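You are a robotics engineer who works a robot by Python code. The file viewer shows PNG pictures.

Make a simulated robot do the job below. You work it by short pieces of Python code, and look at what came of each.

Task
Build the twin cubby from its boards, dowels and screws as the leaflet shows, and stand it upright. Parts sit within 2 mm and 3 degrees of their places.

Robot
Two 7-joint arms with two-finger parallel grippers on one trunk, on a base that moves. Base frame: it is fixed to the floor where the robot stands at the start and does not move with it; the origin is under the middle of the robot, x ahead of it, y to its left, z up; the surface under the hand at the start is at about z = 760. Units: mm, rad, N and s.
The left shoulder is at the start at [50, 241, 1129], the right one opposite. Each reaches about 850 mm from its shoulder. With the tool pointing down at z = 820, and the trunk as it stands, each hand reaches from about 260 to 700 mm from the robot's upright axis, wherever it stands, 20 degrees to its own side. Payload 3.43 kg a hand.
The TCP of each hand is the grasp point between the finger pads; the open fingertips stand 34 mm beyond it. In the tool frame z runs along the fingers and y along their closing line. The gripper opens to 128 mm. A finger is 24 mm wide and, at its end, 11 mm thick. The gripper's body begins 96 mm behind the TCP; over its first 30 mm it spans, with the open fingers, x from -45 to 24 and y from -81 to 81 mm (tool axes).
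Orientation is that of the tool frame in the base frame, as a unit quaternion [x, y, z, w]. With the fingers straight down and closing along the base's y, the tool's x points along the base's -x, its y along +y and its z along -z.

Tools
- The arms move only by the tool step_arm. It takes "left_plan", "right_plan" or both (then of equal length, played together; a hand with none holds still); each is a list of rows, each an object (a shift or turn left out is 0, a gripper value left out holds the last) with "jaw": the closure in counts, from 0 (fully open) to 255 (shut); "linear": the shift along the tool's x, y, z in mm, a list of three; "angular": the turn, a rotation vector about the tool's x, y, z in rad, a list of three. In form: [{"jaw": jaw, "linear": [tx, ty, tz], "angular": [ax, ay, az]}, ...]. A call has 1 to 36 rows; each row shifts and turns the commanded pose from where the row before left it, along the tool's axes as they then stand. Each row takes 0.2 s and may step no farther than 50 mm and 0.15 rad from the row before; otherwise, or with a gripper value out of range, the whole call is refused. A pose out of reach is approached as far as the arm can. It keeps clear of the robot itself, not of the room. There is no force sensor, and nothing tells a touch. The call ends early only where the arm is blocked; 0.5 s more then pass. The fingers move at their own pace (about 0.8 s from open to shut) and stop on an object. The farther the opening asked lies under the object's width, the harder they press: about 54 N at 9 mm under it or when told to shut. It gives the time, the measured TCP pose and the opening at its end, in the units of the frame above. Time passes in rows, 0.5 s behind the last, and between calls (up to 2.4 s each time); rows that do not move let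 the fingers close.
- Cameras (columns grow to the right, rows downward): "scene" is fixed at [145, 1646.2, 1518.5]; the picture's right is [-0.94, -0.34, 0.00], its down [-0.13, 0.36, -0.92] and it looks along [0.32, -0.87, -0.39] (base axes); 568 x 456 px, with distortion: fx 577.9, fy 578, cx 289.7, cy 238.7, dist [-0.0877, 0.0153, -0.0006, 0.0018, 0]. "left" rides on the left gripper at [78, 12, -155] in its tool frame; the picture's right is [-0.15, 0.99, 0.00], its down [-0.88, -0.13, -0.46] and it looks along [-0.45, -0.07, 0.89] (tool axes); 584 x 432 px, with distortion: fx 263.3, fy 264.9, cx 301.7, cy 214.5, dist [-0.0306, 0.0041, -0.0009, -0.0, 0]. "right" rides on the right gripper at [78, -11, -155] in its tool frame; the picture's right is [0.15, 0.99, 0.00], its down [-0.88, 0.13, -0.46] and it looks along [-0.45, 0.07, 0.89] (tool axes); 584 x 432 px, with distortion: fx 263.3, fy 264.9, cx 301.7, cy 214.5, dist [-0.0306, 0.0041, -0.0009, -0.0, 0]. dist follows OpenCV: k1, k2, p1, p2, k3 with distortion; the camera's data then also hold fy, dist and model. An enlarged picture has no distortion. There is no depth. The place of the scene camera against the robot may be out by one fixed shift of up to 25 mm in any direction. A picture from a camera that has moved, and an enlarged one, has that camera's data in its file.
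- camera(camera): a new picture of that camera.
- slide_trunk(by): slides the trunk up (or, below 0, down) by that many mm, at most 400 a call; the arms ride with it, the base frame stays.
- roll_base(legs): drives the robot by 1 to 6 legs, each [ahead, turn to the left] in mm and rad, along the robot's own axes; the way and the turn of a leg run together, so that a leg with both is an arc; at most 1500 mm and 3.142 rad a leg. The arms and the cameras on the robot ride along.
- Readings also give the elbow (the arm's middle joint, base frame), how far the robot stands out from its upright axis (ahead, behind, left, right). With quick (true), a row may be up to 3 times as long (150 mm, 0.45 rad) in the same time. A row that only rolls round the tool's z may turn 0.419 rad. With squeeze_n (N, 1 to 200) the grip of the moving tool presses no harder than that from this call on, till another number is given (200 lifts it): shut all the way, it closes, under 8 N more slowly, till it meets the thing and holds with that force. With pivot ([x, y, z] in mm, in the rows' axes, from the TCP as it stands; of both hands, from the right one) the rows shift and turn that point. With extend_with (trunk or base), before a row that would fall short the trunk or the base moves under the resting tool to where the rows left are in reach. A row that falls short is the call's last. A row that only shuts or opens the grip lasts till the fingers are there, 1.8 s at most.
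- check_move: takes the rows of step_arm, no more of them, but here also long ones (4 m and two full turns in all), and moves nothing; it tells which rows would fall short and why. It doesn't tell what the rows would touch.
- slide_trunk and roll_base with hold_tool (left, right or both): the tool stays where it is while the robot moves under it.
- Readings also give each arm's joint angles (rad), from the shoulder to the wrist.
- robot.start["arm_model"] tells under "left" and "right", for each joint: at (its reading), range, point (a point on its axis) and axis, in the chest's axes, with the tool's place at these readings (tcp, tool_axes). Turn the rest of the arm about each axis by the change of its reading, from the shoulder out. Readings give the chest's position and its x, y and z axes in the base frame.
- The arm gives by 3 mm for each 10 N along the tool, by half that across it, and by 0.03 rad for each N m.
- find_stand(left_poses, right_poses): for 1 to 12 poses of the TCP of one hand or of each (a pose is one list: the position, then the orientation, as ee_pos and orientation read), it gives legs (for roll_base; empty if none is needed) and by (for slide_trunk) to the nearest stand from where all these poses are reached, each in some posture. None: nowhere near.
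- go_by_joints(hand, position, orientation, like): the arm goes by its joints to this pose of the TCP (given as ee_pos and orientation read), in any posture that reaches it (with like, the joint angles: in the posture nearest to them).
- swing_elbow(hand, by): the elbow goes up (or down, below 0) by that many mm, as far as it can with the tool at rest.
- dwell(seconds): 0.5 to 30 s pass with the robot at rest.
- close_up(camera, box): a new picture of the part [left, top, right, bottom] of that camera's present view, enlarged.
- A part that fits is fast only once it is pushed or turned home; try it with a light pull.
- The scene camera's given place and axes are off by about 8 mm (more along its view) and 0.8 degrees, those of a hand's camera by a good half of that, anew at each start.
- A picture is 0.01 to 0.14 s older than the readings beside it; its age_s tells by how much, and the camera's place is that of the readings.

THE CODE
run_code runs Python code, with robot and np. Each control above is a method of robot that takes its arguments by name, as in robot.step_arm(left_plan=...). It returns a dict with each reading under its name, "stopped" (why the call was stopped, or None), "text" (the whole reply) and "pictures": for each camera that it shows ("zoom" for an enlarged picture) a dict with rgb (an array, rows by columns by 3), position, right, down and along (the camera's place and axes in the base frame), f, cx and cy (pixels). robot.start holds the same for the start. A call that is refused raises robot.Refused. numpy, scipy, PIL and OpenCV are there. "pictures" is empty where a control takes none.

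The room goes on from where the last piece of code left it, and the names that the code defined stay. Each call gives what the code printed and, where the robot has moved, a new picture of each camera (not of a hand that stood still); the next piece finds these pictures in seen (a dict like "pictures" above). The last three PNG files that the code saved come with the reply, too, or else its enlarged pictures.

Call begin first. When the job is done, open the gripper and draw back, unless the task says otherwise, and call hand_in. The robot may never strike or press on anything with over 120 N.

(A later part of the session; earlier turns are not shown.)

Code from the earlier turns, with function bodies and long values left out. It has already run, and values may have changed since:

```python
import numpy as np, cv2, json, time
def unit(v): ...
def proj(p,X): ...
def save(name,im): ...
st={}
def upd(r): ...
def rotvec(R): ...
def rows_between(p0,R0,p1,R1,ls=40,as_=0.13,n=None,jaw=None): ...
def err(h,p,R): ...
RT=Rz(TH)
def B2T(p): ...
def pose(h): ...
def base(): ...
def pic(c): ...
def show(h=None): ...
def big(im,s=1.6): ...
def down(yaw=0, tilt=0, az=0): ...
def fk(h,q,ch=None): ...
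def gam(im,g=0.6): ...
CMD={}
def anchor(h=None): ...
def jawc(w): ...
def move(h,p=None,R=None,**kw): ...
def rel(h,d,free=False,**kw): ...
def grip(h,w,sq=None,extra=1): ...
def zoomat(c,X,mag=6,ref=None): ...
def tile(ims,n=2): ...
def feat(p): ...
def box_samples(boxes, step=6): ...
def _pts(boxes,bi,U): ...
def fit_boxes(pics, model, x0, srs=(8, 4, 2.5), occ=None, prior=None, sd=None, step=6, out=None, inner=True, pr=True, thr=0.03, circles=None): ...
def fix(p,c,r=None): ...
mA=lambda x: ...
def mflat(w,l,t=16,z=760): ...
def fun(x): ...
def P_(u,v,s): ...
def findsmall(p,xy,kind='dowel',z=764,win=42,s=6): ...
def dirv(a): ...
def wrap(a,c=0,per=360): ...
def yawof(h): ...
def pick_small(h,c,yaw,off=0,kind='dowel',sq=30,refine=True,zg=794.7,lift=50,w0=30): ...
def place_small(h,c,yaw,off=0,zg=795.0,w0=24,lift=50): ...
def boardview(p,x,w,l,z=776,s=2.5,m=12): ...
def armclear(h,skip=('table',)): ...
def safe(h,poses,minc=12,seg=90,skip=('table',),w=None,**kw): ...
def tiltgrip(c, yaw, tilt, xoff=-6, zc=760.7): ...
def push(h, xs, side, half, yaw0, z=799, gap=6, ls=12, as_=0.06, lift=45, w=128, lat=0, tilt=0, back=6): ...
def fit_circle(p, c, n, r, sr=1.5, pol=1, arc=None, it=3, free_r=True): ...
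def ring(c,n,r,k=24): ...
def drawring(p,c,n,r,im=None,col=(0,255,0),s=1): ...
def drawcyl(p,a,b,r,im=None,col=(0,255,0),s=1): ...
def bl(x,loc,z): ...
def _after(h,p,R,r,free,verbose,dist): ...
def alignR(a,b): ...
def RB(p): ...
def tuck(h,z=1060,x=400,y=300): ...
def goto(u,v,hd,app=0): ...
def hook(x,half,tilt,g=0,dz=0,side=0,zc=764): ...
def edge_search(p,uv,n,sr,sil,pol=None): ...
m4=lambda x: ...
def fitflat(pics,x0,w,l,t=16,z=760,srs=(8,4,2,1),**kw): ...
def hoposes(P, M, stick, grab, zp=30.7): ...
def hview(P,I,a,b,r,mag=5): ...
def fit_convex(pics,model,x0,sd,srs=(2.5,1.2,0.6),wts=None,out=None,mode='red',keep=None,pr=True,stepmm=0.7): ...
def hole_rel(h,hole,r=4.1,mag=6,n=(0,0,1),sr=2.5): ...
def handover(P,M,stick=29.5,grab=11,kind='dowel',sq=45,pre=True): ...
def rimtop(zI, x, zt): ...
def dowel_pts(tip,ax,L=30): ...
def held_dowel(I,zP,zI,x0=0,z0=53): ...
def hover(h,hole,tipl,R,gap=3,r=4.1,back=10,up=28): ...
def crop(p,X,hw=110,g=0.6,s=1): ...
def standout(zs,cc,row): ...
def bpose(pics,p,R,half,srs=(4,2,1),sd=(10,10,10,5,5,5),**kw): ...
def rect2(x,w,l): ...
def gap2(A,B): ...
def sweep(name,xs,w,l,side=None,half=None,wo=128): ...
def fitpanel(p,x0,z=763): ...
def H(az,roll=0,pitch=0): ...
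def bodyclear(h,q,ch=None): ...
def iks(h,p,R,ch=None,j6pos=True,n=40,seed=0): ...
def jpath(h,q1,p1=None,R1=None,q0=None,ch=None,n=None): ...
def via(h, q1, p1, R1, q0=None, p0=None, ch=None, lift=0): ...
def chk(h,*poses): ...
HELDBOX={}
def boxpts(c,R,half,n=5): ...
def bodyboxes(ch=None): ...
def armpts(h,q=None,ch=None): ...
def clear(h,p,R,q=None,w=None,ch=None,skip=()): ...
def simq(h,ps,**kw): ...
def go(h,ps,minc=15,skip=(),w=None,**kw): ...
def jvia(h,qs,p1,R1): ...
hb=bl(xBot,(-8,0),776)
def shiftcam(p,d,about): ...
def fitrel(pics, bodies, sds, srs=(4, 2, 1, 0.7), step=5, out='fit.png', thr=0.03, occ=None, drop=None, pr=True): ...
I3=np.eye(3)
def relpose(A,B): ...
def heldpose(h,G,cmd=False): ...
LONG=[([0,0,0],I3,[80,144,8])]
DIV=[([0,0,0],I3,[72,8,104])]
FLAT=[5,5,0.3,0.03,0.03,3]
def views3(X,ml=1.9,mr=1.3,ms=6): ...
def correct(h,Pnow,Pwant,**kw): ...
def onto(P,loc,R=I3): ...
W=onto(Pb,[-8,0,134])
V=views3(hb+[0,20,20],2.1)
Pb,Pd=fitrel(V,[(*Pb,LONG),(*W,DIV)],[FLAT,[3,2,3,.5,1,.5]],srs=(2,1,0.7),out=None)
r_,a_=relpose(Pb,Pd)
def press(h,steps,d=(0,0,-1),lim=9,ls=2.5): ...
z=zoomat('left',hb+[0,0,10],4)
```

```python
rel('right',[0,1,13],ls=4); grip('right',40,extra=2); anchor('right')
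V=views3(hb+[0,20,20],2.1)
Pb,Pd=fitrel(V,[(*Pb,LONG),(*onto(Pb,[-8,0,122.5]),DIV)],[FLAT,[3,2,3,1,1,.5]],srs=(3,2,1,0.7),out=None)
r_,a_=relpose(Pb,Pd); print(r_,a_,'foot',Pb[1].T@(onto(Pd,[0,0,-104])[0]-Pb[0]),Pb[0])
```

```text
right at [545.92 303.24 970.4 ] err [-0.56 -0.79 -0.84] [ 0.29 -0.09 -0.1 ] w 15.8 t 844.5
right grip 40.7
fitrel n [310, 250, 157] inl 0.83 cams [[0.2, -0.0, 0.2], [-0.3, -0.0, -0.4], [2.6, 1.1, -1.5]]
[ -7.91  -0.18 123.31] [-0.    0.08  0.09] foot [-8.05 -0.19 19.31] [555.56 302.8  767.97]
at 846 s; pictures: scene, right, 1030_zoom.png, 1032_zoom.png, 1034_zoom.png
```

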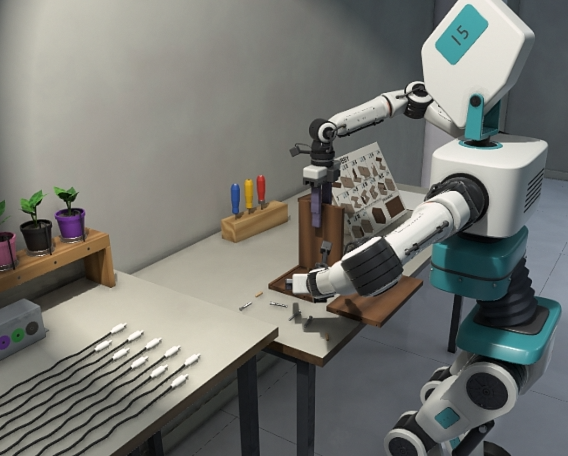

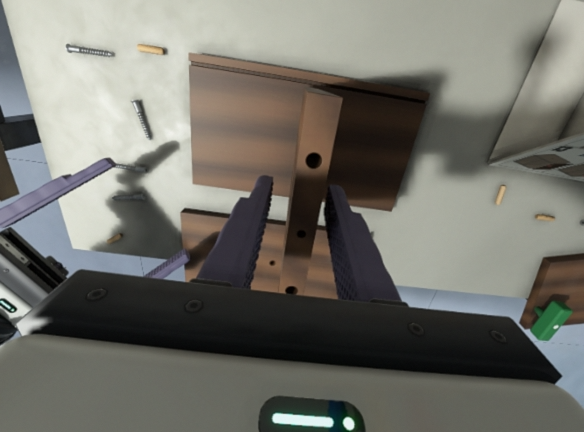

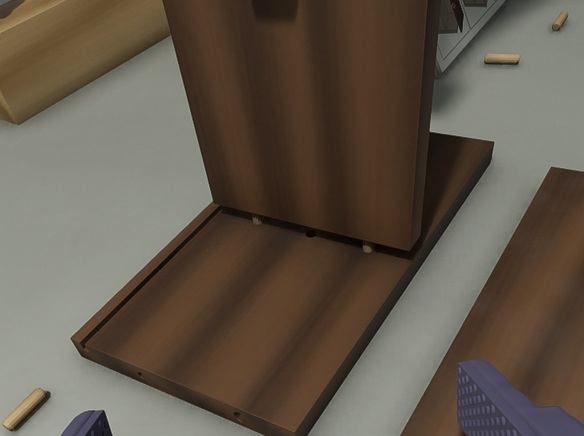

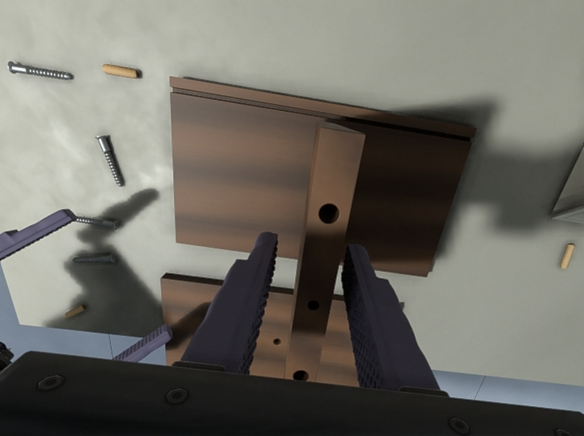

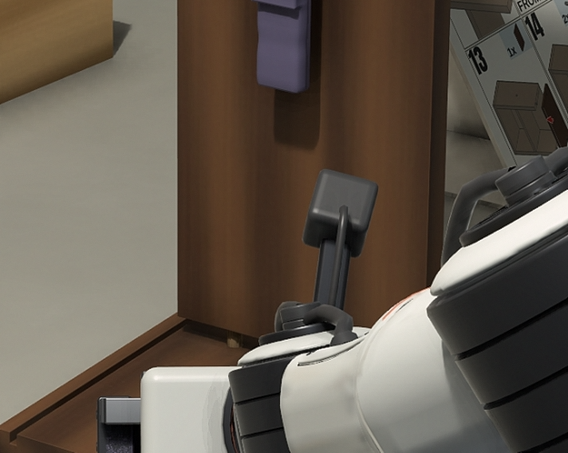

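```python
HELDBOX['right']=[]
top=onto(Pd,[0,0,104])[0]; yd=np.degrees(np.arctan2(Pd[1][1,0],Pd[1][0,0]))
rel('right',[0,0,80],free=True,verbose=False)
move('right',top+[0,0,34+20],down(yd+90),jaw=jawc(34),verbose=False,hold=2); move('right',top+[0,0,34+2],down(yd+90),ls=10)
print('contact at',top[2]+34,'home at',top[2]+34-11.3)
res=press('right',[5,4,3,2,2,2,2,2,2,2,2,2],lim=21)
z=zoomat('left',hb+[0,0,10],4); save('a.png',gam(z['rgb'],0.7))
```

```text
right at [ 548.41  303.15 1031.1 ] err [-0.65 -0.5   0.18] [-0.23 -0.11  0.06] w 34.6 t 851.7
contact at 1029.278691195773 home at 1017.9786911957731
at 1029.4 lag 3.2 side [-0.23  0.97  0.  ] ang [-0.17  0.09  0.04] w 34.6
at 1029.4 lag 7.2 side [-0.25  1.06  0.  ] ang [-0.24 -0.    0.04] w 34.6
at 1029.3 lag 10.1 side [-0.13  0.58  0.  ] ang [-0.24 -0.    0.04] w 34.6
at 1029.2 lag 12.0 side [0.16 0.65 0.  ] ang [-0.24 -0.    0.04] w 34.6
at 1029.2 lag 14.0 side [0.28 0.99 0.  ] ang [-0.24 -0.    0.04] w 34.6
at 1029.5 lag 16.3 side [ 0.24 -0.46  0.  ] ang [-0.26  0.16 -0.12] w 34.6
at 1029.0 lag 17.8 side [-0.05 -0.54  0.  ] ang [-0.26  0.16 -0.12] w 34.6
at 1028.3 lag 19.1 side [-0.03  0.19  0.  ] ang [-0.42  0.14 -0.12] w 34.6
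at 1026.3 lag 19.1 side [0.82 0.51 0.  ] ang [-0.42  0.14 -0.12] w 34.6
at 1025.9 lag 20.7 side [0.84 0.41 0.  ] ang [-0.26  0.16 -0.12] w 34.6
at 1026.1 lag 22.9 side [0.6  0.14 0.  ] ang [-0.26  0.16 -0.12] w 34.6
at 857 s; pictures: scene, right, a.png
```

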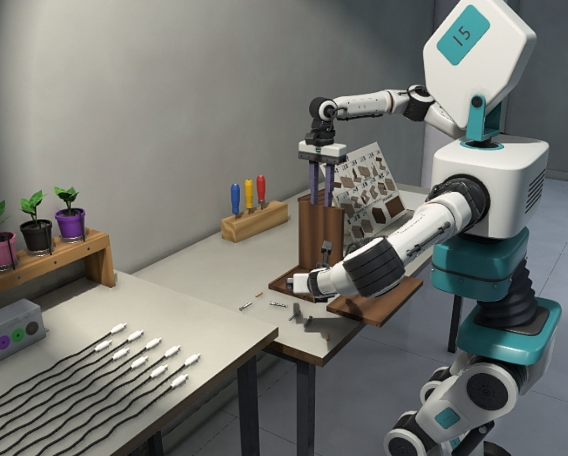

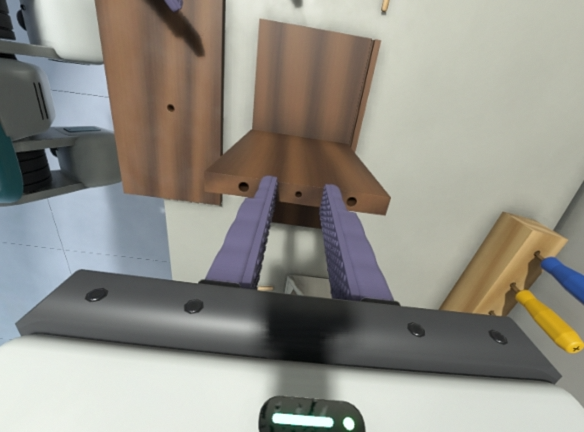

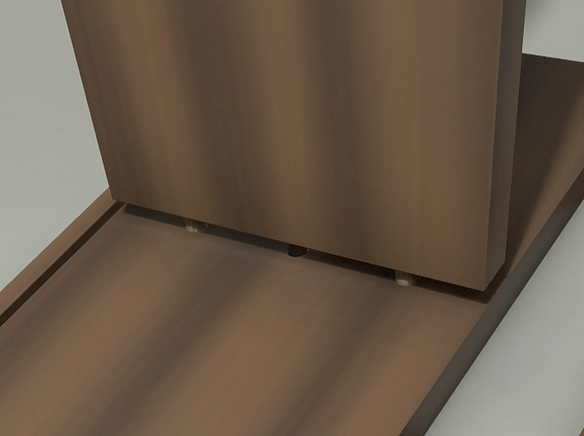

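```python
upd(robot.dwell(seconds=3)); print(pose('right')[0],st['chest position'],base())
def gapnow(g0,ml=2.1):
    global Pb,Pd
    V=[zoomat('left',hb+[0,20,20],ml)]
    Pb,Pd=fitrel(V,[(*Pb,LONG),(*onto(Pb,[-8,0,112+g0]),DIV)],[FLAT,[.3,.3,3,.3,1,.2]],srs=(3,2,1,0.7),out=None,pr=False)
    g=[(Pb[1].T@(onto(Pd,[s*42,0,-104])[0]-Pb[0]))[2]-8 for s in(-1,1)]; print('gap front %.1f rear %.1f'%tuple(g),relpose(Pb,Pd)[1]); return g
g=gapnow(8)
rel('right',[0,0,30],ls=5); anchor('right'); g=gapnow(8)
top=onto(Pd,[0,0,104])[0]
move('right',top+[-42,0,34+6],down(yd+90),jaw=jawc(14),verbose=False,hold=2); move('right',top+[-42,0,34+1],down(yd+90),ls=10,verbose=False)
res=press('right',[5,4,3,2,2,2,2],lim=16); g=gapnow(7)
```

```text
[ 547.4   302.69 1026.1 ] [117.3, 267.9, 1130.3] [ 52.66 288.96  -0.31]
gap front 8.6 rear 8.6 [-0.04  0.01  0.02]
right at [ 546.6   302.58 1035.  ] err [ 1.4   0.25 -1.79] [-0.17  0.09  0.04] w 34.8 t 862.4
gap front 8.5 rear 8.4 [-0.02  0.03 -0.02]
at 1025.7 lag 3.9 side [-0.82  0.61  0.  ] ang [-0.23  0.13  0.04] w 13.6
at 1025.7 lag 7.9 side [-0.72  0.63  0.  ] ang [-0.23  0.13  0.04] w 13.6
at 1025.5 lag 10.7 side [-0.41  0.61  0.  ] ang [-0.16  0.22  0.04] w 13.6
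at 1025.5 lag 12.7 side [0.83 0.62 0.  ] ang [-0.16  0.22  0.04] w 13.6
at 1025.5 lag 14.7 side [1.1  0.37 0.  ] ang [-0.18  0.39  0.2 ] w 13.6
at 1025.4 lag 16.6 side [1.12 0.28 0.  ] ang [-0.18  0.39  0.2 ] w 13.6
gap front 7.9 rear 8.2 [-0.04 -0.2   0.06]
at 867 s; pictures: scene, right, 1055_zoom.png, 1058_zoom.png, 1068_zoom.png
```

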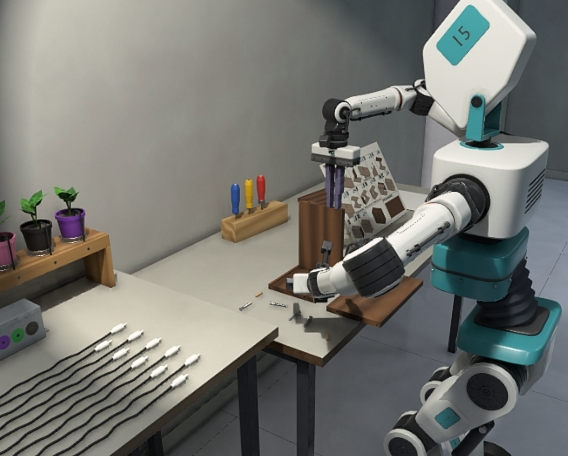

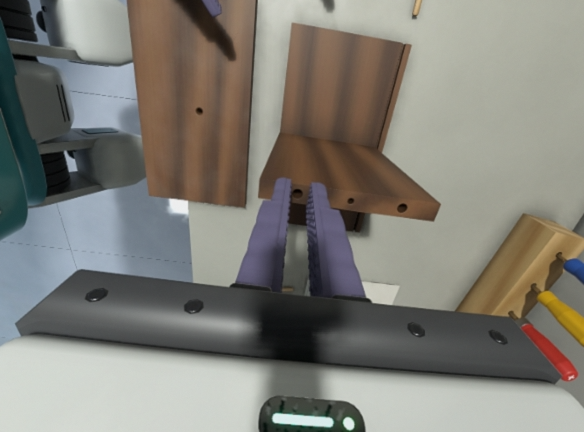

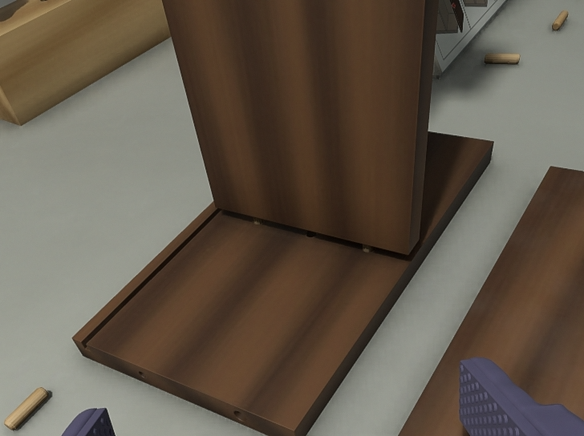

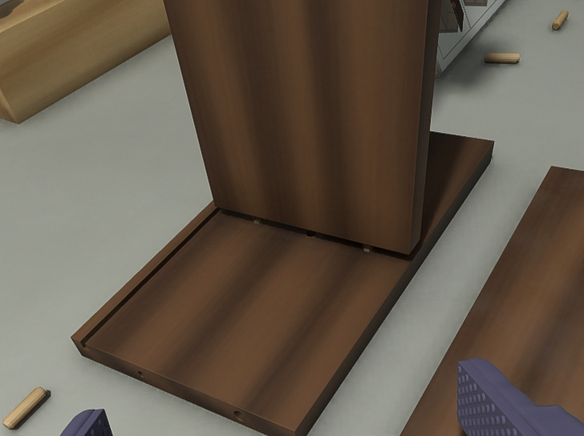

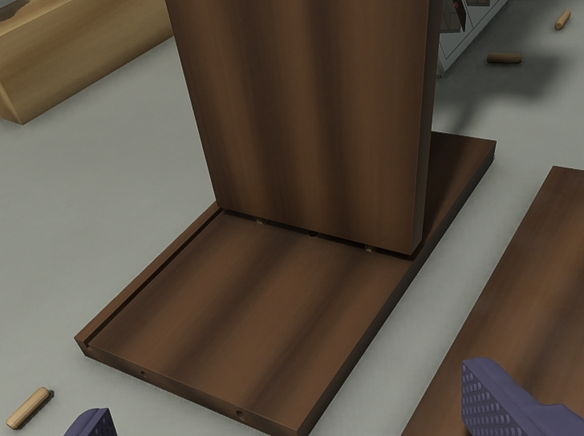

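```python
def fkd(h):
    pc=B2T(st['chest position']); Rc=RT.T@np.array(st['chest axes']).T
    p,R,_,_=fk(h,st[h+'_joint angles'],(pc,Rc)); return p-pose(h)[0], np.degrees(rotvec(R@pose(h)[1].T))
print('loaded  fk-read',fkd('right'),'cmd-read',err('right',*CMD['right'])[0],st['right_joint angles'],st['chest position'],st['chest axes'])
rel('right',[0,0,24],ls=5)
print('free    fk-read',fkd('right'),'cmd-read',err('right',*CMD['right'])[0],st['right_joint angles'],st['chest position'],st['chest axes'])
g=gapnow(8)
z=zoomat('left',hb+[0,0,4],6); save('a.png',gam(z['rgb'],0.5))
```

```text
loaded  fk-read (array([-0.3 , -0.26,  0.55]), array([0.02, 0.06, 0.05])) cmd-read [  1.12   0.28 -16.6 ] [2.065, 0.112, -1.827, 1.374, -1.052, 1.491, -0.393] [117.0, 268.2, 1130.9] [[0.9683, -0.2499, 0.0029], [0.2499, 0.9683, 0.0003], [-0.0028, 0.0004, 1.0]]
right at [ 506.8   301.63 1031.1 ] err [-0.63  0.66  1.7 ] [0.02 0.08 0.04] w 13.7 t 868.5
free    fk-read (array([0.46, 0.84, 0.33]), array([-0.05,  0.17, -0.09])) cmd-read [-0.63  0.66  1.7 ] [2.072, 0.11, -1.819, 1.363, -1.044, 1.511, -0.398] [121.0, 268.8, 1131.3] [[0.9683, -0.2499, 0.0], [0.2499, 0.9683, 0.0], [0.0, 0.0001, 1.0]]
gap front 8.0 rear 8.3 [-0.01 -0.2  -0.1 ]
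at 868 s; pictures: scene, right, a.png
```

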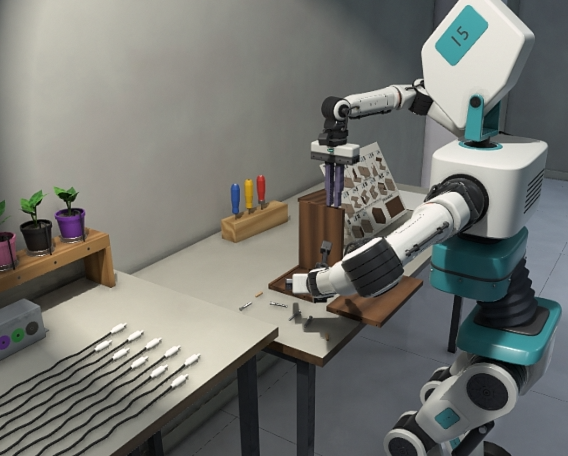

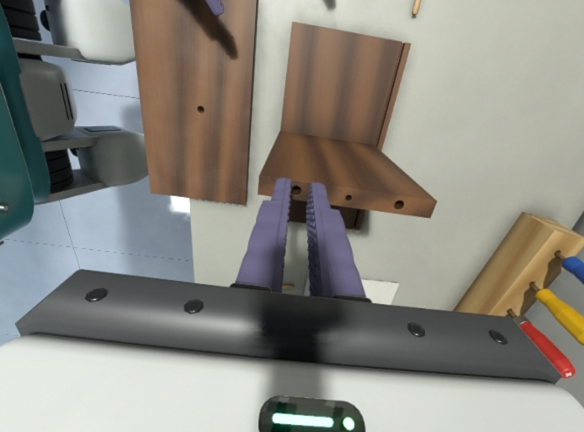

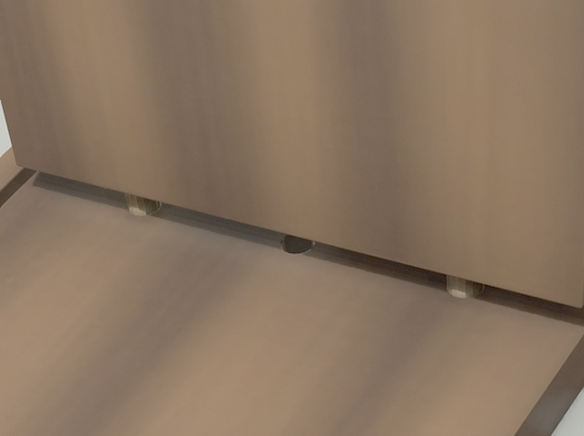

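```python
top=onto(Pd,[0,0,104])[0]; hT=onto(Pd,[42,0,104])[0]
R_=down(yd+90); move('right',hT+[0,-45,34+40],R_,jaw=jawc(60),verbose=False,hold=3)
z=zoomat('right',hT,10); c,r,q=fit_circle(z,hT,[0,0,1],4.1,3); d=unit(c-z['position']); print(c,r,q,'view angle',np.degrees(np.arccos(-d[2])))
u=proj(z,c).astype(int); ims=[]
for dd in (None,11,16,20,24):
    im=big(gam(z['rgb'],0.33),2)
    if dd: im=drawring(z,c-[0,0,dd],[0,0,1],4.1,im,s=2)
    ims.append(im[(u[1]-60)*2:(u[1]+60)*2,(u[0]-58)*2:(u[0]+58)*2])
save('a.png',np.hstack(ims))
```

```text
[587.96 302.64 991.95] 4.067236101543764 1.0 view angle 8.509047208586399
at 870 s; pictures: scene, right, a.png
```

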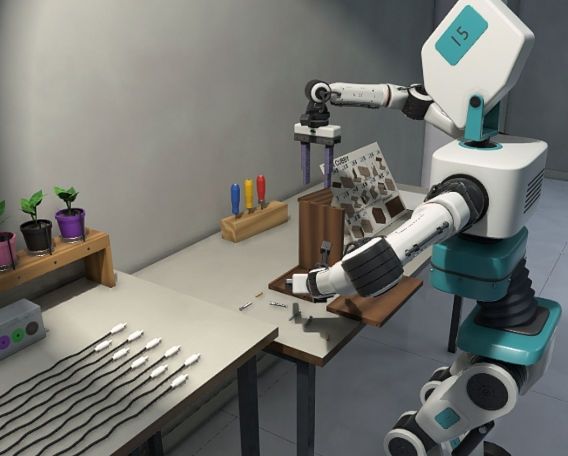

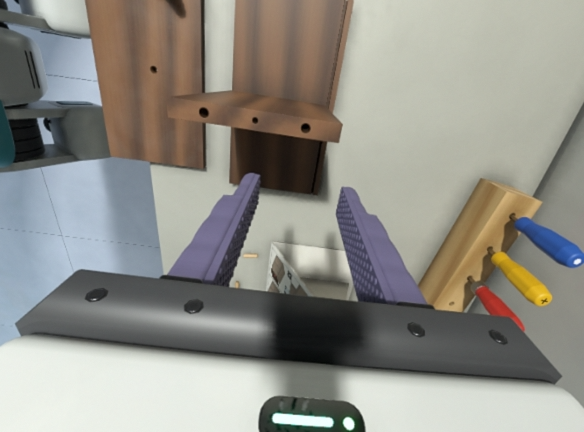

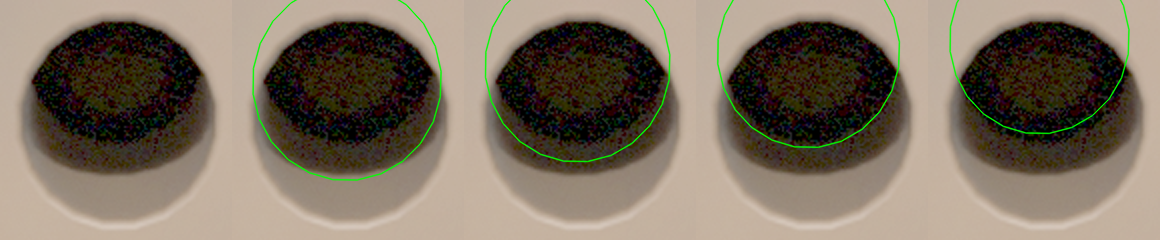

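```python
import inspect, os
print(sorted(os.listdir('/workdir'))[:80])
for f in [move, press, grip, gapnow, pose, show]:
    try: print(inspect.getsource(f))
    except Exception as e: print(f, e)
show()
```

```text
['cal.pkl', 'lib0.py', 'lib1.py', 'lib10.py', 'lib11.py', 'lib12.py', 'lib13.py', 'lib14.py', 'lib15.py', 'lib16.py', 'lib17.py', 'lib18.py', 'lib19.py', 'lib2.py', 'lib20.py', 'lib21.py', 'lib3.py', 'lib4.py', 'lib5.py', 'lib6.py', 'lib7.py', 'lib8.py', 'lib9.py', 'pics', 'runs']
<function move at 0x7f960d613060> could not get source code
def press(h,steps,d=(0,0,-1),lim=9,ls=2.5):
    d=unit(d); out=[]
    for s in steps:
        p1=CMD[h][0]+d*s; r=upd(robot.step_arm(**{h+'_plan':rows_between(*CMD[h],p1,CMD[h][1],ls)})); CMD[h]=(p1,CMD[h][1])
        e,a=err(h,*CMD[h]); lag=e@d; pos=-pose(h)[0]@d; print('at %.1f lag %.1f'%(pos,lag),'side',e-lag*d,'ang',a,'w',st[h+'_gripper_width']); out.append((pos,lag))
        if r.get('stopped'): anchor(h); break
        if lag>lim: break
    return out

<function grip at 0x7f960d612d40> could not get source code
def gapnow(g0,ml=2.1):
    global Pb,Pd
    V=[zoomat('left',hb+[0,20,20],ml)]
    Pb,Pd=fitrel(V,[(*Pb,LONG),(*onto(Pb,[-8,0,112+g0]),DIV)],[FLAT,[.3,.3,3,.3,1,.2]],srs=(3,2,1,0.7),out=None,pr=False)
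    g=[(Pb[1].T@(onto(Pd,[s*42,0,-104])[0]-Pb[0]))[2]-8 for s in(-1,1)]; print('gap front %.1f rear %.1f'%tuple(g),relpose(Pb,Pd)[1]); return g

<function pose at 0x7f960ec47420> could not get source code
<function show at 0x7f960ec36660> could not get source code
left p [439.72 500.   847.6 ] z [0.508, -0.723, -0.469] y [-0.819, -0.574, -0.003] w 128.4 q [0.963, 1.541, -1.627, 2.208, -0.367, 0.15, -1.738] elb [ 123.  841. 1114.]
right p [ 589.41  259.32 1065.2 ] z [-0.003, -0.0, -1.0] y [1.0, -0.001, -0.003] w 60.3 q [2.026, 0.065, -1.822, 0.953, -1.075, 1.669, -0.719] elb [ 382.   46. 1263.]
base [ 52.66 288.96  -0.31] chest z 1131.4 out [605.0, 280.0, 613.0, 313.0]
at 870 s; pictures: none, as the robot has not moved
```

```python
ps=pic('scene'); pl=pic('left'); pr_=pic('right')
save('a.png',big(gam(ps['rgb'],0.8),2)); save('b.png',tile([gam(pl['rgb'],0.7),gam(pr_['rgb'],0.7)]))
z=zoomat('left',hb+[0,20,10],4); save('c.png',big(gam(z['rgb'],0.6),1.6))
print(hb,Pb,Pd)
print(robot.start['text'][:3000])
```

```text
[547.52 302.78 776.  ] (array([556.39, 303.06, 767.69]), array([[ 1., -0., -0.],
       [ 0.,  1.,  0.],
       [ 0., -0.,  1.]])) (array([547.97, 302.87, 887.8 ]), array([[ 1.,  0., -0.],
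       [-0.,  1.,  0.],
       [ 0., -0.,  1.]]))
time_s: 0.0
left_ee_pos: [428.3, 103.3, 1078.8]
left_orientation: [0.0, 1.0, 0.0, -0.001]
left_gripper_width: 128.3
left_joint angles: [1.965, 0.489, -1.489, 1.649, -1.194, 1.799, -1.923]
left_elbow: [311.0, 370.6, 1238.5]
right_ee_pos: [388.2, -329.0, 1046.3]
right_orientation: [0.001, 1.0, 0.001, 0.001]
right_gripper_width: 128.1
right_joint angles: [-0.398, 2.157, 0.616, 1.927, -1.021, 1.511, -2.508]
right_elbow: [136.1, -494.6, 1289.4]
trunk travel left (down, up): [-300.0, 101.0]
robot x, y, heading: [-4.2, 1.0, -0.0]
stands out: [473.0, 280.0, 430.0, 567.0]
chest position: [0.8, 0.1, 1128.8]
chest axes: [[1.0, 0.0, 0.0], [0.0, 1.0, 0.0], [0.0, 0.0, 1.0]]
at 870 s; pictures: a.png, b.png, c.png
```

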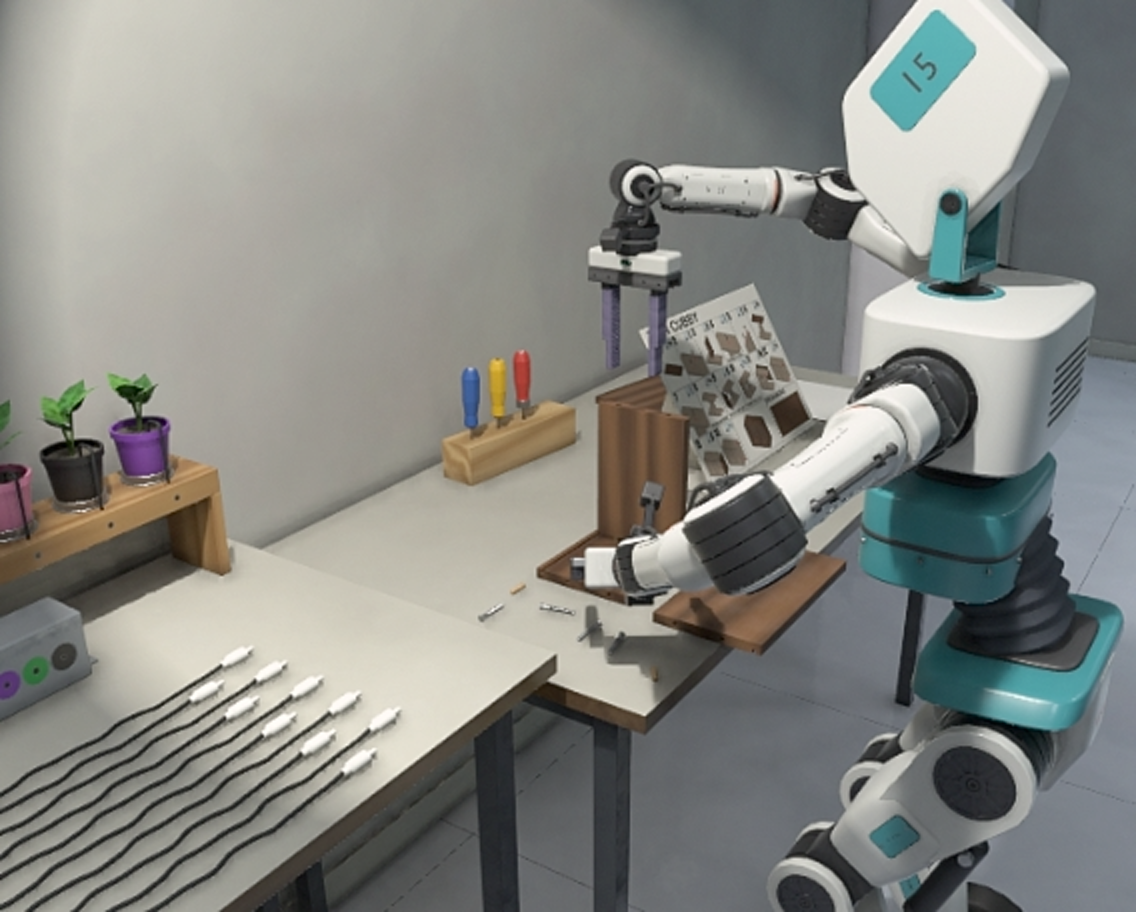

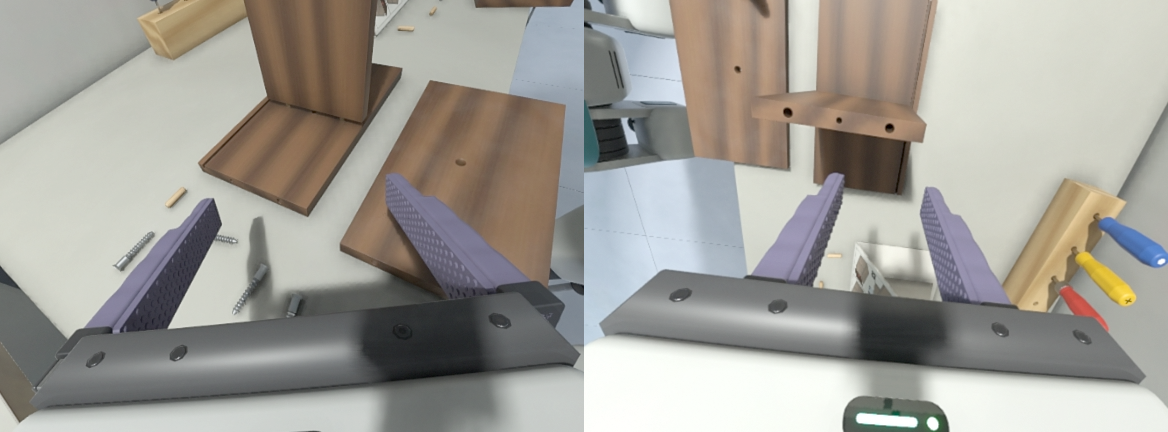

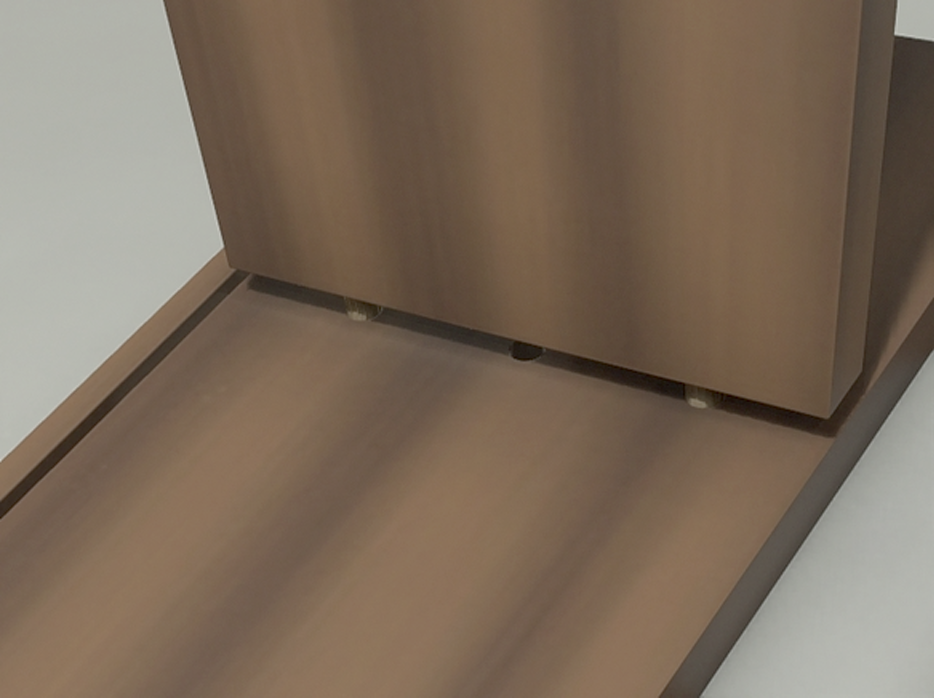

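```python
def endpress(h,xy,ztop,R,steps,lim):
    move(h,[xy[0],xy[1],ztop+34+8],R,ls=25,verbose=False)
    move(h,[xy[0],xy[1],ztop+34+1],R,ls=8,free=False,verbose=False)
    o=press(h,steps,lim=lim)
    return o
def unpress(h,z):
    move(h,[CMD[h][0][0],CMD[h][0][1],z],None,ls=8,free=False,verbose=False)
R90=down(90)
move('right',[489,302.8,1050],R90,jaw=jawc(0),squeeze_n=200,verbose=False)
g=gapnow(8.1)
o=endpress('right',[489.5,302.8],992,R90,[6,5,4,3,3,2],19)
g=gapnow(7.5)
unpress('right',1036)
g=gapnow(7.5)
```

```text
gap front 7.8 rear 8.2 [-0.04 -0.23 -0.  ]
at 1026.0 lag 5.0 side [-1.3  -2.07  0.  ] ang [ 0.3  0.2 -0.4] w 0.0
at 1026.0 lag 10.0 side [-1.33 -1.98  0.  ] ang [ 0.05  0.25 -0.4 ] w 0.0
at 1026.0 lag 14.0 side [-1.18 -2.15  0.  ] ang [ 0.05  0.25 -0.4 ] w 0.0
at 1025.8 lag 16.8 side [-0.84 -2.27  0.  ] ang [-0.13  0.39 -0.33] w 0.0
at 1025.6 lag 19.6 side [ 0.42 -1.53  0.  ] ang [-0.06  0.48 -0.33] w 0.0
gap front 7.6 rear 7.6 [-0.   -0.01  0.02]
gap front 7.8 rear 8.3 [-0.03 -0.37  0.05]
at 877 s; pictures: scene, right, 1087_zoom.png, 1096_zoom.png, 1099_zoom.png
```

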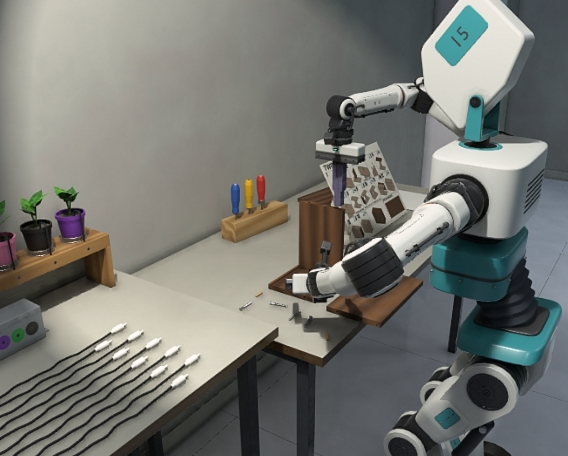

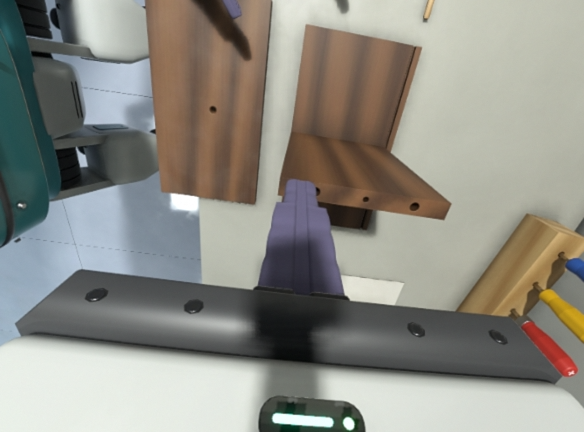

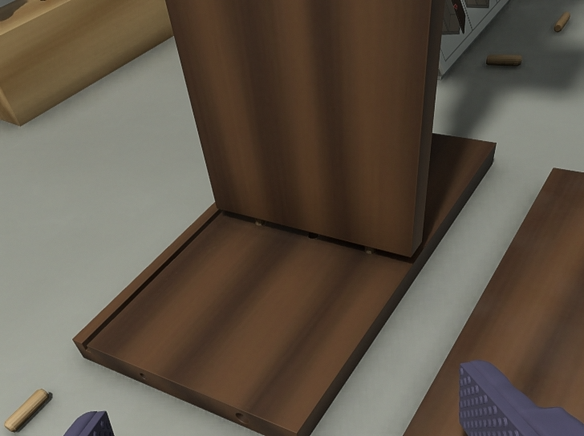

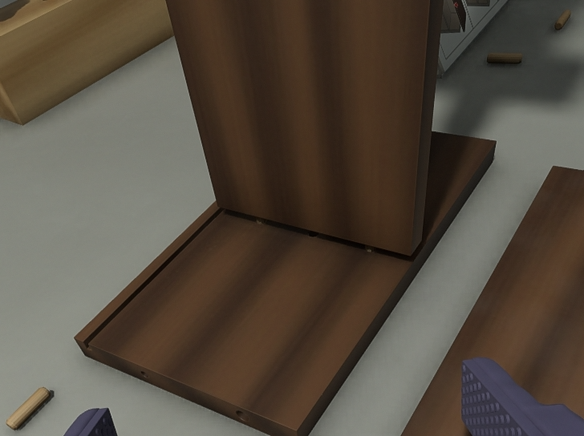

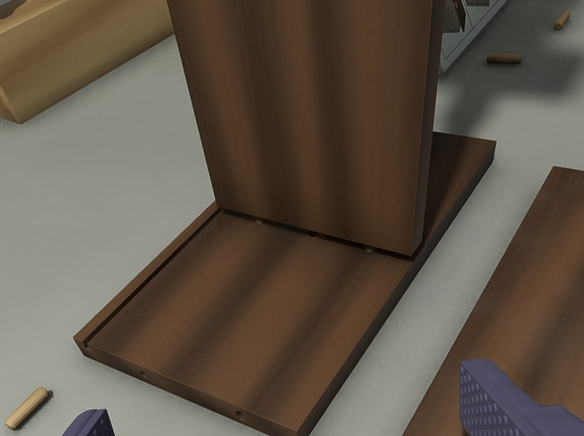

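```python
move('right',[548,302.8,1042],R90,jaw=jawc(34),verbose=False)
o=endpress('right',[548,302.8],992,R90,[6,5,4,3],16)
def wig(h,ds,d=(0,0,-1)):
    d=unit(d)
    for s in ds:
        p1=CMD[h][0]+np.array(s,float); r=upd(robot.step_arm(**{h+'_plan':rows_between(*CMD[h],p1,CMD[h][1],1.5)})); CMD[h]=(p1,CMD[h][1])
        e,a=err(h,*CMD[h]); lag=e@d; print('cmd',p1,'at',pose(h)[0],'lag %.1f'%lag,'side',e-lag*d,'ang',a)
        if r.get('stopped'): anchor(h); break
wig('right',[[0,2,0],[0,2,0],[0,-2,0],[0,-2,0],[0,-2,0],[0,-2,0],[0,2,0],[0,2,0]])
g=gapnow(7.5)
```

```text
at 1026.1 lag 5.1 side [-0.48 -1.71  0.  ] ang [-0.13  0.39  0.08] w 34.1
at 1026.1 lag 10.1 side [-0.46 -1.39  0.  ] ang [-0.29  0.37  0.08] w 34.1
at 1026.1 lag 14.1 side [-0.58 -1.32  0.  ] ang [-0.29  0.37  0.08] w 34.1
at 1026.0 lag 17.0 side [-0.68 -1.35  0.  ] ang [-0.29  0.37  0.08] w 34.1
cmd [ 548.   304.8 1009. ] at [ 548.72  304.78 1026.  ] lag 17.0 side [-0.72  0.02  0.  ] ang [-0.13  0.39  0.08]
cmd [ 548.   306.8 1009. ] at [ 549.57  305.1  1025.4 ] lag 16.4 side [-1.57  1.7   0.  ] ang [-0.04  0.32 -0.01]
cmd [ 548.   304.8 1009. ] at [ 549.91  304.15 1026.  ] lag 17.0 side [-1.91  0.65  0.  ] ang [-0.04  0.32 -0.01]
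cmd [ 548.   302.8 1009. ] at [ 549.92  303.74 1026.  ] lag 17.0 side [-1.92 -0.94  0.  ] ang [-0.36  0.28  0.08]
cmd [ 548.   300.8 1009. ] at [ 548.29  303.64 1025.8 ] lag 16.8 side [-0.29 -2.84  0.  ] ang [-0.52  0.26 -0.01]
cmd [ 548.   298.8 1009. ] at [ 548.42  302.74 1026.  ] lag 17.0 side [-0.42 -3.94  0.  ] ang [-0.7   0.4   0.08]
cmd [ 548.   300.8 1009. ] at [ 548.78  303.35 1025.9 ] lag 16.9 side [-0.78 -2.55  0.  ] ang [-0.79  0.47 -0.08]
cmd [ 548.   302.8 1009. ] at [ 548.85  303.47 1026.8 ] lag 17.8 side [-0.85 -0.67  0.  ] ang [-0.45  0.35 -0.01]
gap front 7.7 rear 8.0 [-0.02 -0.24  0.04]
at 887 s; pictures: scene, right, 1117_zoom.png
```

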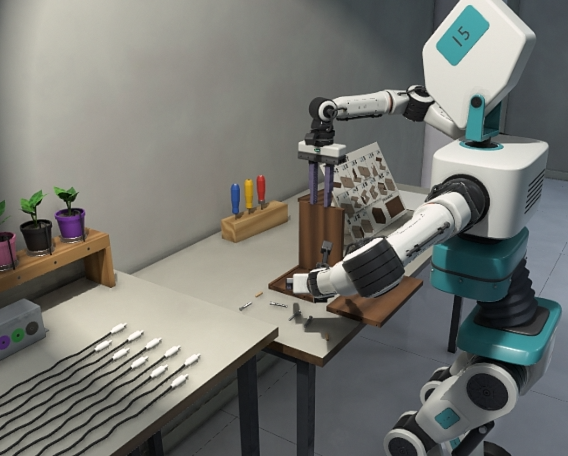

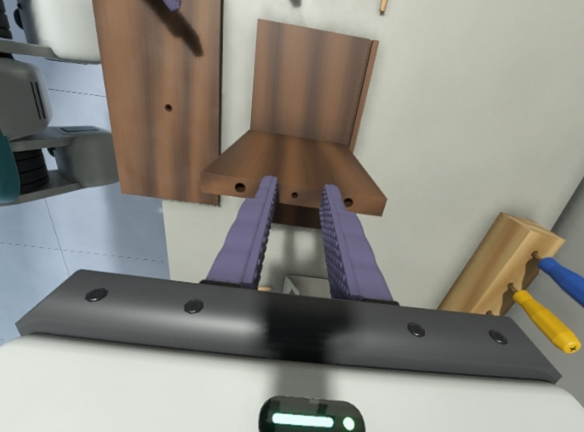

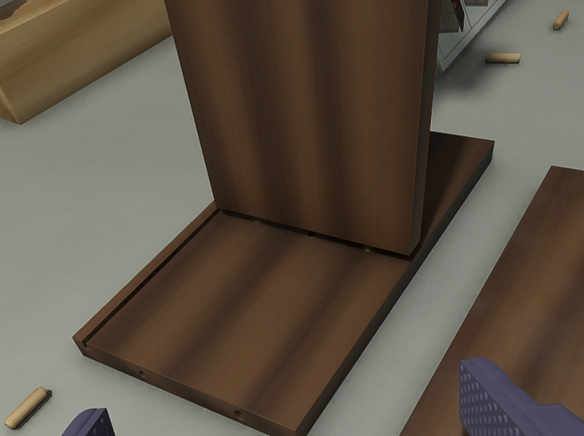

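```python
wig('right',[[0.8,1.2,0]])
o=press('right',[3,3,2,2,2,2,2,2,2],lim=26)
g=gapnow(7)
```

```text
cmd [ 548.8  304.  1009. ] at [ 548.94  303.91 1026.8 ] lag 17.8 side [-0.14  0.09  0.  ] ang [-0.2   0.3  -0.01]
at 1026.7 lag 20.7 side [-0.24  0.07  0.  ] ang [-0.2   0.3  -0.01] w 34.0
at 1026.7 lag 23.7 side [-0.34  0.05  0.  ] ang [-0.2   0.3  -0.01] w 34.0
at 1026.5 lag 25.5 side [-0.34  0.05  0.  ] ang [-0.2   0.3  -0.01] w 34.0
at 1024.7 lag 25.7 side [-1.21 -0.59  0.  ] ang [-0.2   0.3  -0.01] w 34.0
at 1024.6 lag 27.6 side [-0.46 -0.29  0.  ] ang [-0.2   0.3  -0.01] w 34.0
gap front 6.7 rear 6.8 [-0.03 -0.07 -0.01]
at 890 s; pictures: scene, 1126_zoom.png
```

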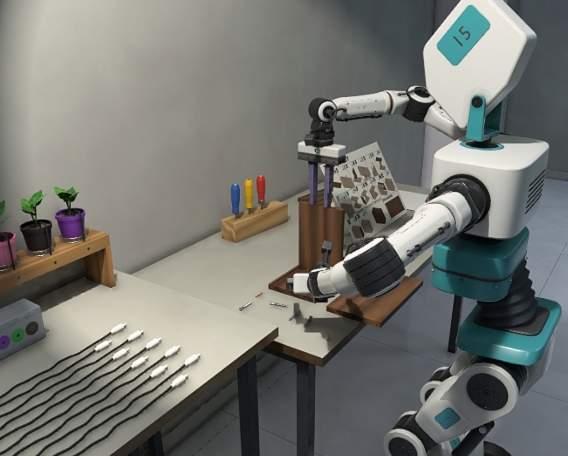

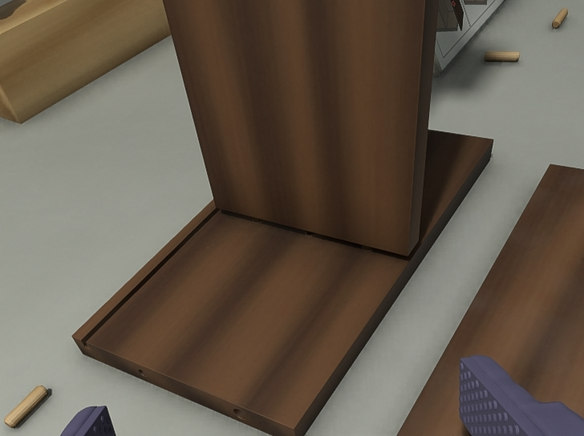

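```python
upd(robot.dwell(seconds=3)); print(pose('right')[0],CMD['right'][0])
g=gapnow(6.7)
wig('right',[[0,1.5,0],[0,-3,0],[0,1.5,0],[2,0,0],[-4,0,0],[2,0,0]])
g=gapnow(6.5)
unpress('right',1040); anchor('right')
g=gapnow(6.5)
```

```text
[ 549.26  304.29 1024.5 ] [548.8 304.  997. ]
gap front 6.6 rear 4.5 [-0.03  1.44  0.18]
cmd [548.8 305.5 997. ] at [ 549.14  304.37 1024.4 ] lag 27.4 side [-0.34  1.13  0.  ] ang [-0.2   0.3  -0.01]
cmd [548.8 302.5 997. ] at [ 549.07  303.83 1024.4 ] lag 27.4 side [-0.27 -1.33  0.  ] ang [-0.36  0.28 -0.08]
cmd [548.8 304.  997. ] at [ 549.19  304.17 1024.3 ] lag 27.3 side [-0.39 -0.17  0.  ] ang [-0.36  0.28 -0.08]
cmd [550.8 304.  997. ] at [ 549.69  304.2  1024.2 ] lag 27.2 side [ 1.11 -0.2   0.  ] ang [-0.43  0.19 -0.08]
cmd [546.8 304.  997. ] at [ 549.01  304.44 1023.7 ] lag 26.7 side [-2.21 -0.44  0.  ] ang [-0.31  0.53 -0.08]
cmd [548.8 304.  997. ] at [ 549.5   304.56 1023.6 ] lag 26.6 side [-0.7  -0.56  0.  ] ang [-0.29  0.37  0.08]
gap front 5.9 rear 6.2 [-0.   -0.17  0.04]
gap front 5.5 rear 5.8 [ 0.03 -0.21  0.1 ]
at 898 s; pictures: scene, right, 1130_zoom.png, 1138_zoom.png, 1141_zoom.png
```

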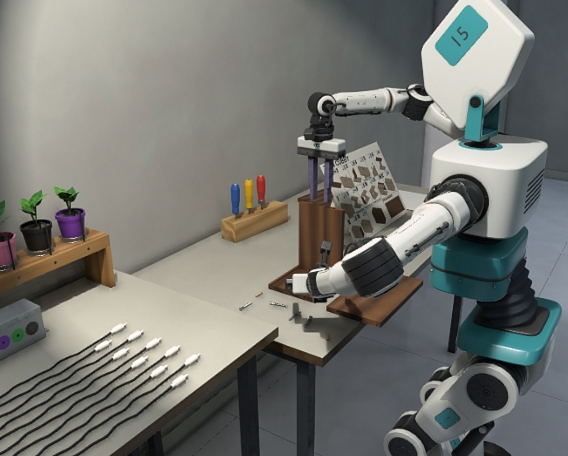

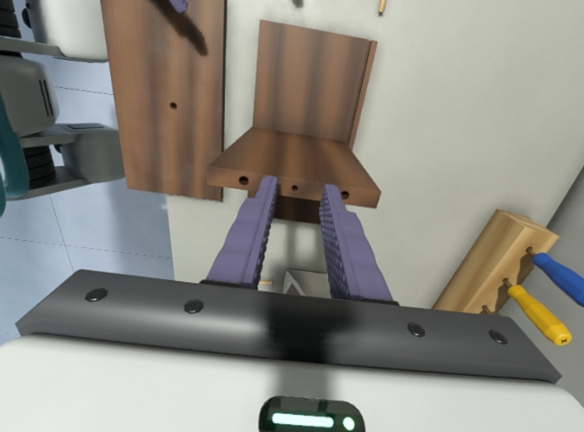

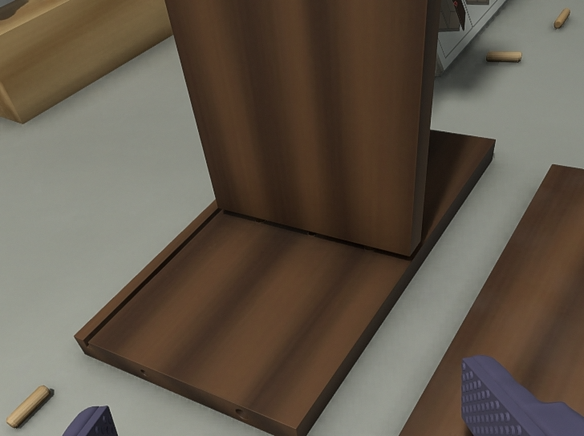

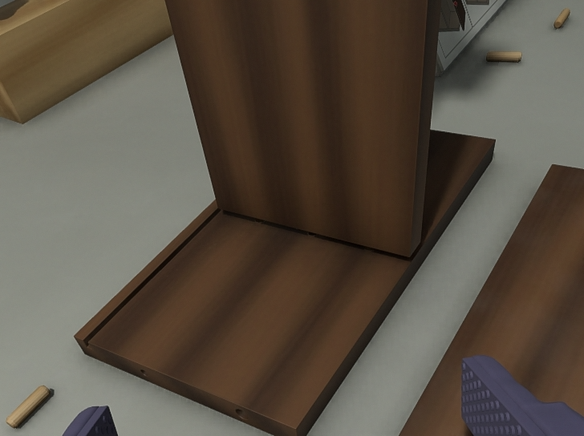

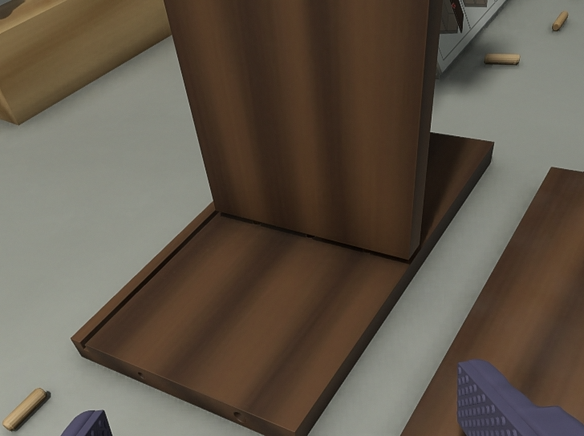

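```python
def rock(h,axis,amp,n,lagw,d=(0,0,-1),zstop=None,dl=2.0):
    d=unit(d); axis=unit(axis); c0=CMD[h][0].copy(); R=CMD[h][1]; depth=0
    for k in range(n):
        e,a=err(h,*CMD[h]); lag=e@d; depth+=np.clip(lagw-lag,-3,dl)
        p1=c0+d*depth+axis*amp*(1 if k%2==0 else -1)
        r=upd(robot.step_arm(**{h+'_plan':rows_between(*CMD[h],p1,R,3.0)})); CMD[h]=(p1,R)
        e,a=err(h,*CMD[h]); lag=e@d; pos=-pose(h)[0]@d; print('pos %.1f lag %.1f'%(pos,lag),'side',e-lag*d)
        if r.get('stopped'): anchor(h); return
        if zstop is not None and pos<zstop: break
    move(h,c0+d*depth,R,ls=3,free=False,verbose=False) if False else wig(h,[c0+d*depth-CMD[h][0]],d)
o=endpress('right',[548.5,303.6],990,R90,[7,6,5,4,3,2],24)
rock('right',[1,0,0],3.5,8,26)
g=gapnow(4.5)
```

```text
at 1023.8 lag 5.8 side [-0.5  0.3  0. ] ang [-0.18  0.14  0.08] w 34.0
at 1023.7 lag 11.7 side [-0.5  0.3  0. ] ang [-0.18  0.14  0.08] w 34.0
at 1023.7 lag 16.7 side [-0.47  0.2   0.  ] ang [-0.2   0.3   0.08] w 34.0
at 1023.7 lag 20.7 side [-0.47  0.2   0.  ] ang [-0.2   0.3   0.08] w 34.0
at 1023.7 lag 23.7 side [-0.47  0.2   0.  ] ang [-0.2   0.3   0.08] w 34.0
at 1023.7 lag 25.7 side [-0.37  0.23  0.  ] ang [-0.2   0.3   0.08] w 34.0
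pos 1023.3 lag 25.6 side [3.42 0.3  0.  ]
pos 1021.6 lag 24.3 side [-3.44  0.13  0.  ]
pos 1021.6 lag 26.0 side [1.23 1.19 0.  ]
pos 1022.5 lag 26.9 side [-2.13  0.67  0.  ]
pos 1022.8 lag 26.3 side [2.35 0.03 0.  ]
pos 1022.5 lag 25.7 side [-3.32  0.89  0.  ]
pos 1021.4 lag 24.9 side [ 3.1 -0.5  0. ]
pos 1021.3 lag 25.9 side [-2.3   0.11  0.  ]
cmd [548.5 303.6 995.4] at [ 547.76  303.71 1021.2 ] lag 25.8 side [ 0.74 -0.11  0.  ] ang [-0.29  0.37  0.08]
gap front 1.6 rear 1.6 [ 0.06 -0.02  0.02]
at 910 s; pictures: scene, right, 1161_zoom.png
```

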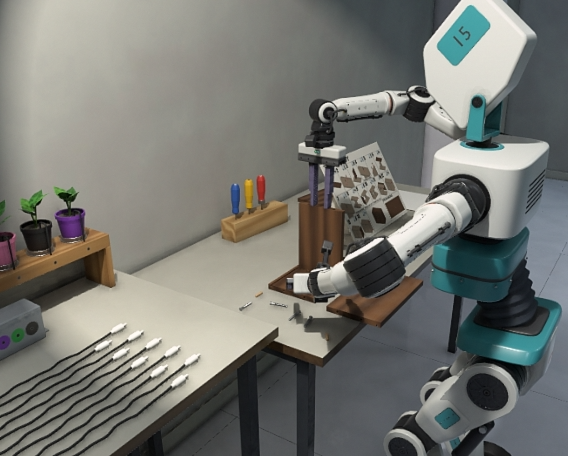

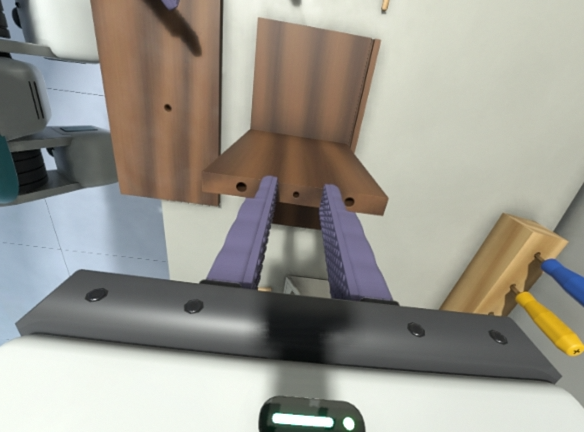

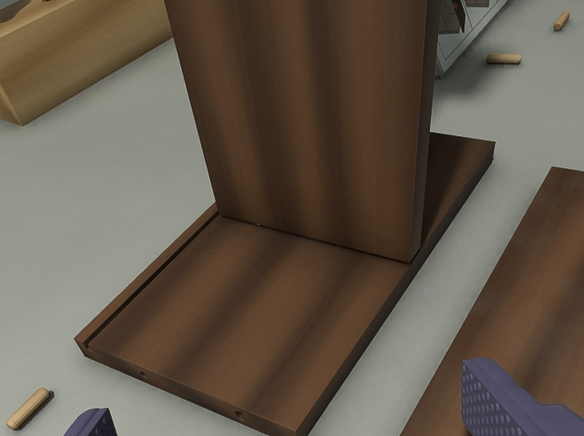

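```python
rock('right',[1,0,0],3.5,12,25.5)
unpress('right',1036); anchor('right')
g=gapnow(0.5)
z=zoomat('left',hb+[0,20,10],5); save('c.png',big(gam(z['rgb'],0.6),1.6))
```

```text
pos 1021.3 lag 25.6 side [ 2.06 -0.46  0.  ]
pos 1019.7 lag 23.9 side [-3.6  -0.42  0.  ]
pos 1021.4 lag 27.2 side [2.2  1.03 0.  ]
pos 1020.5 lag 24.6 side [-2.71  0.11  0.  ]
pos 1020.0 lag 25.0 side [3.32 0.69 0.  ]
pos 1020.1 lag 25.6 side [-2.78  0.4   0.  ]
pos 1019.7 lag 25.1 side [3.34 0.59 0.  ]
pos 1019.6 lag 25.4 side [-3.1   1.25  0.  ]
pos 1019.5 lag 25.4 side [2.54 0.08 0.  ]
pos 1019.0 lag 25.0 side [-2.98  1.59  0.  ]
pos 1018.3 lag 24.8 side [2.98 0.4  0.  ]
pos 1018.3 lag 25.5 side [-3.11 -1.54  0.  ]
cmd [548.5 303.6 992.8] at [ 548.21  305.16 1018.3 ] lag 25.5 side [ 0.29 -1.56  0.  ] ang [-0.36  0.28  0.08]
gap front 0.3 rear 0.5 [ 0.04 -0.11  0.08]
at 922 s; pictures: scene, right, c.png
```

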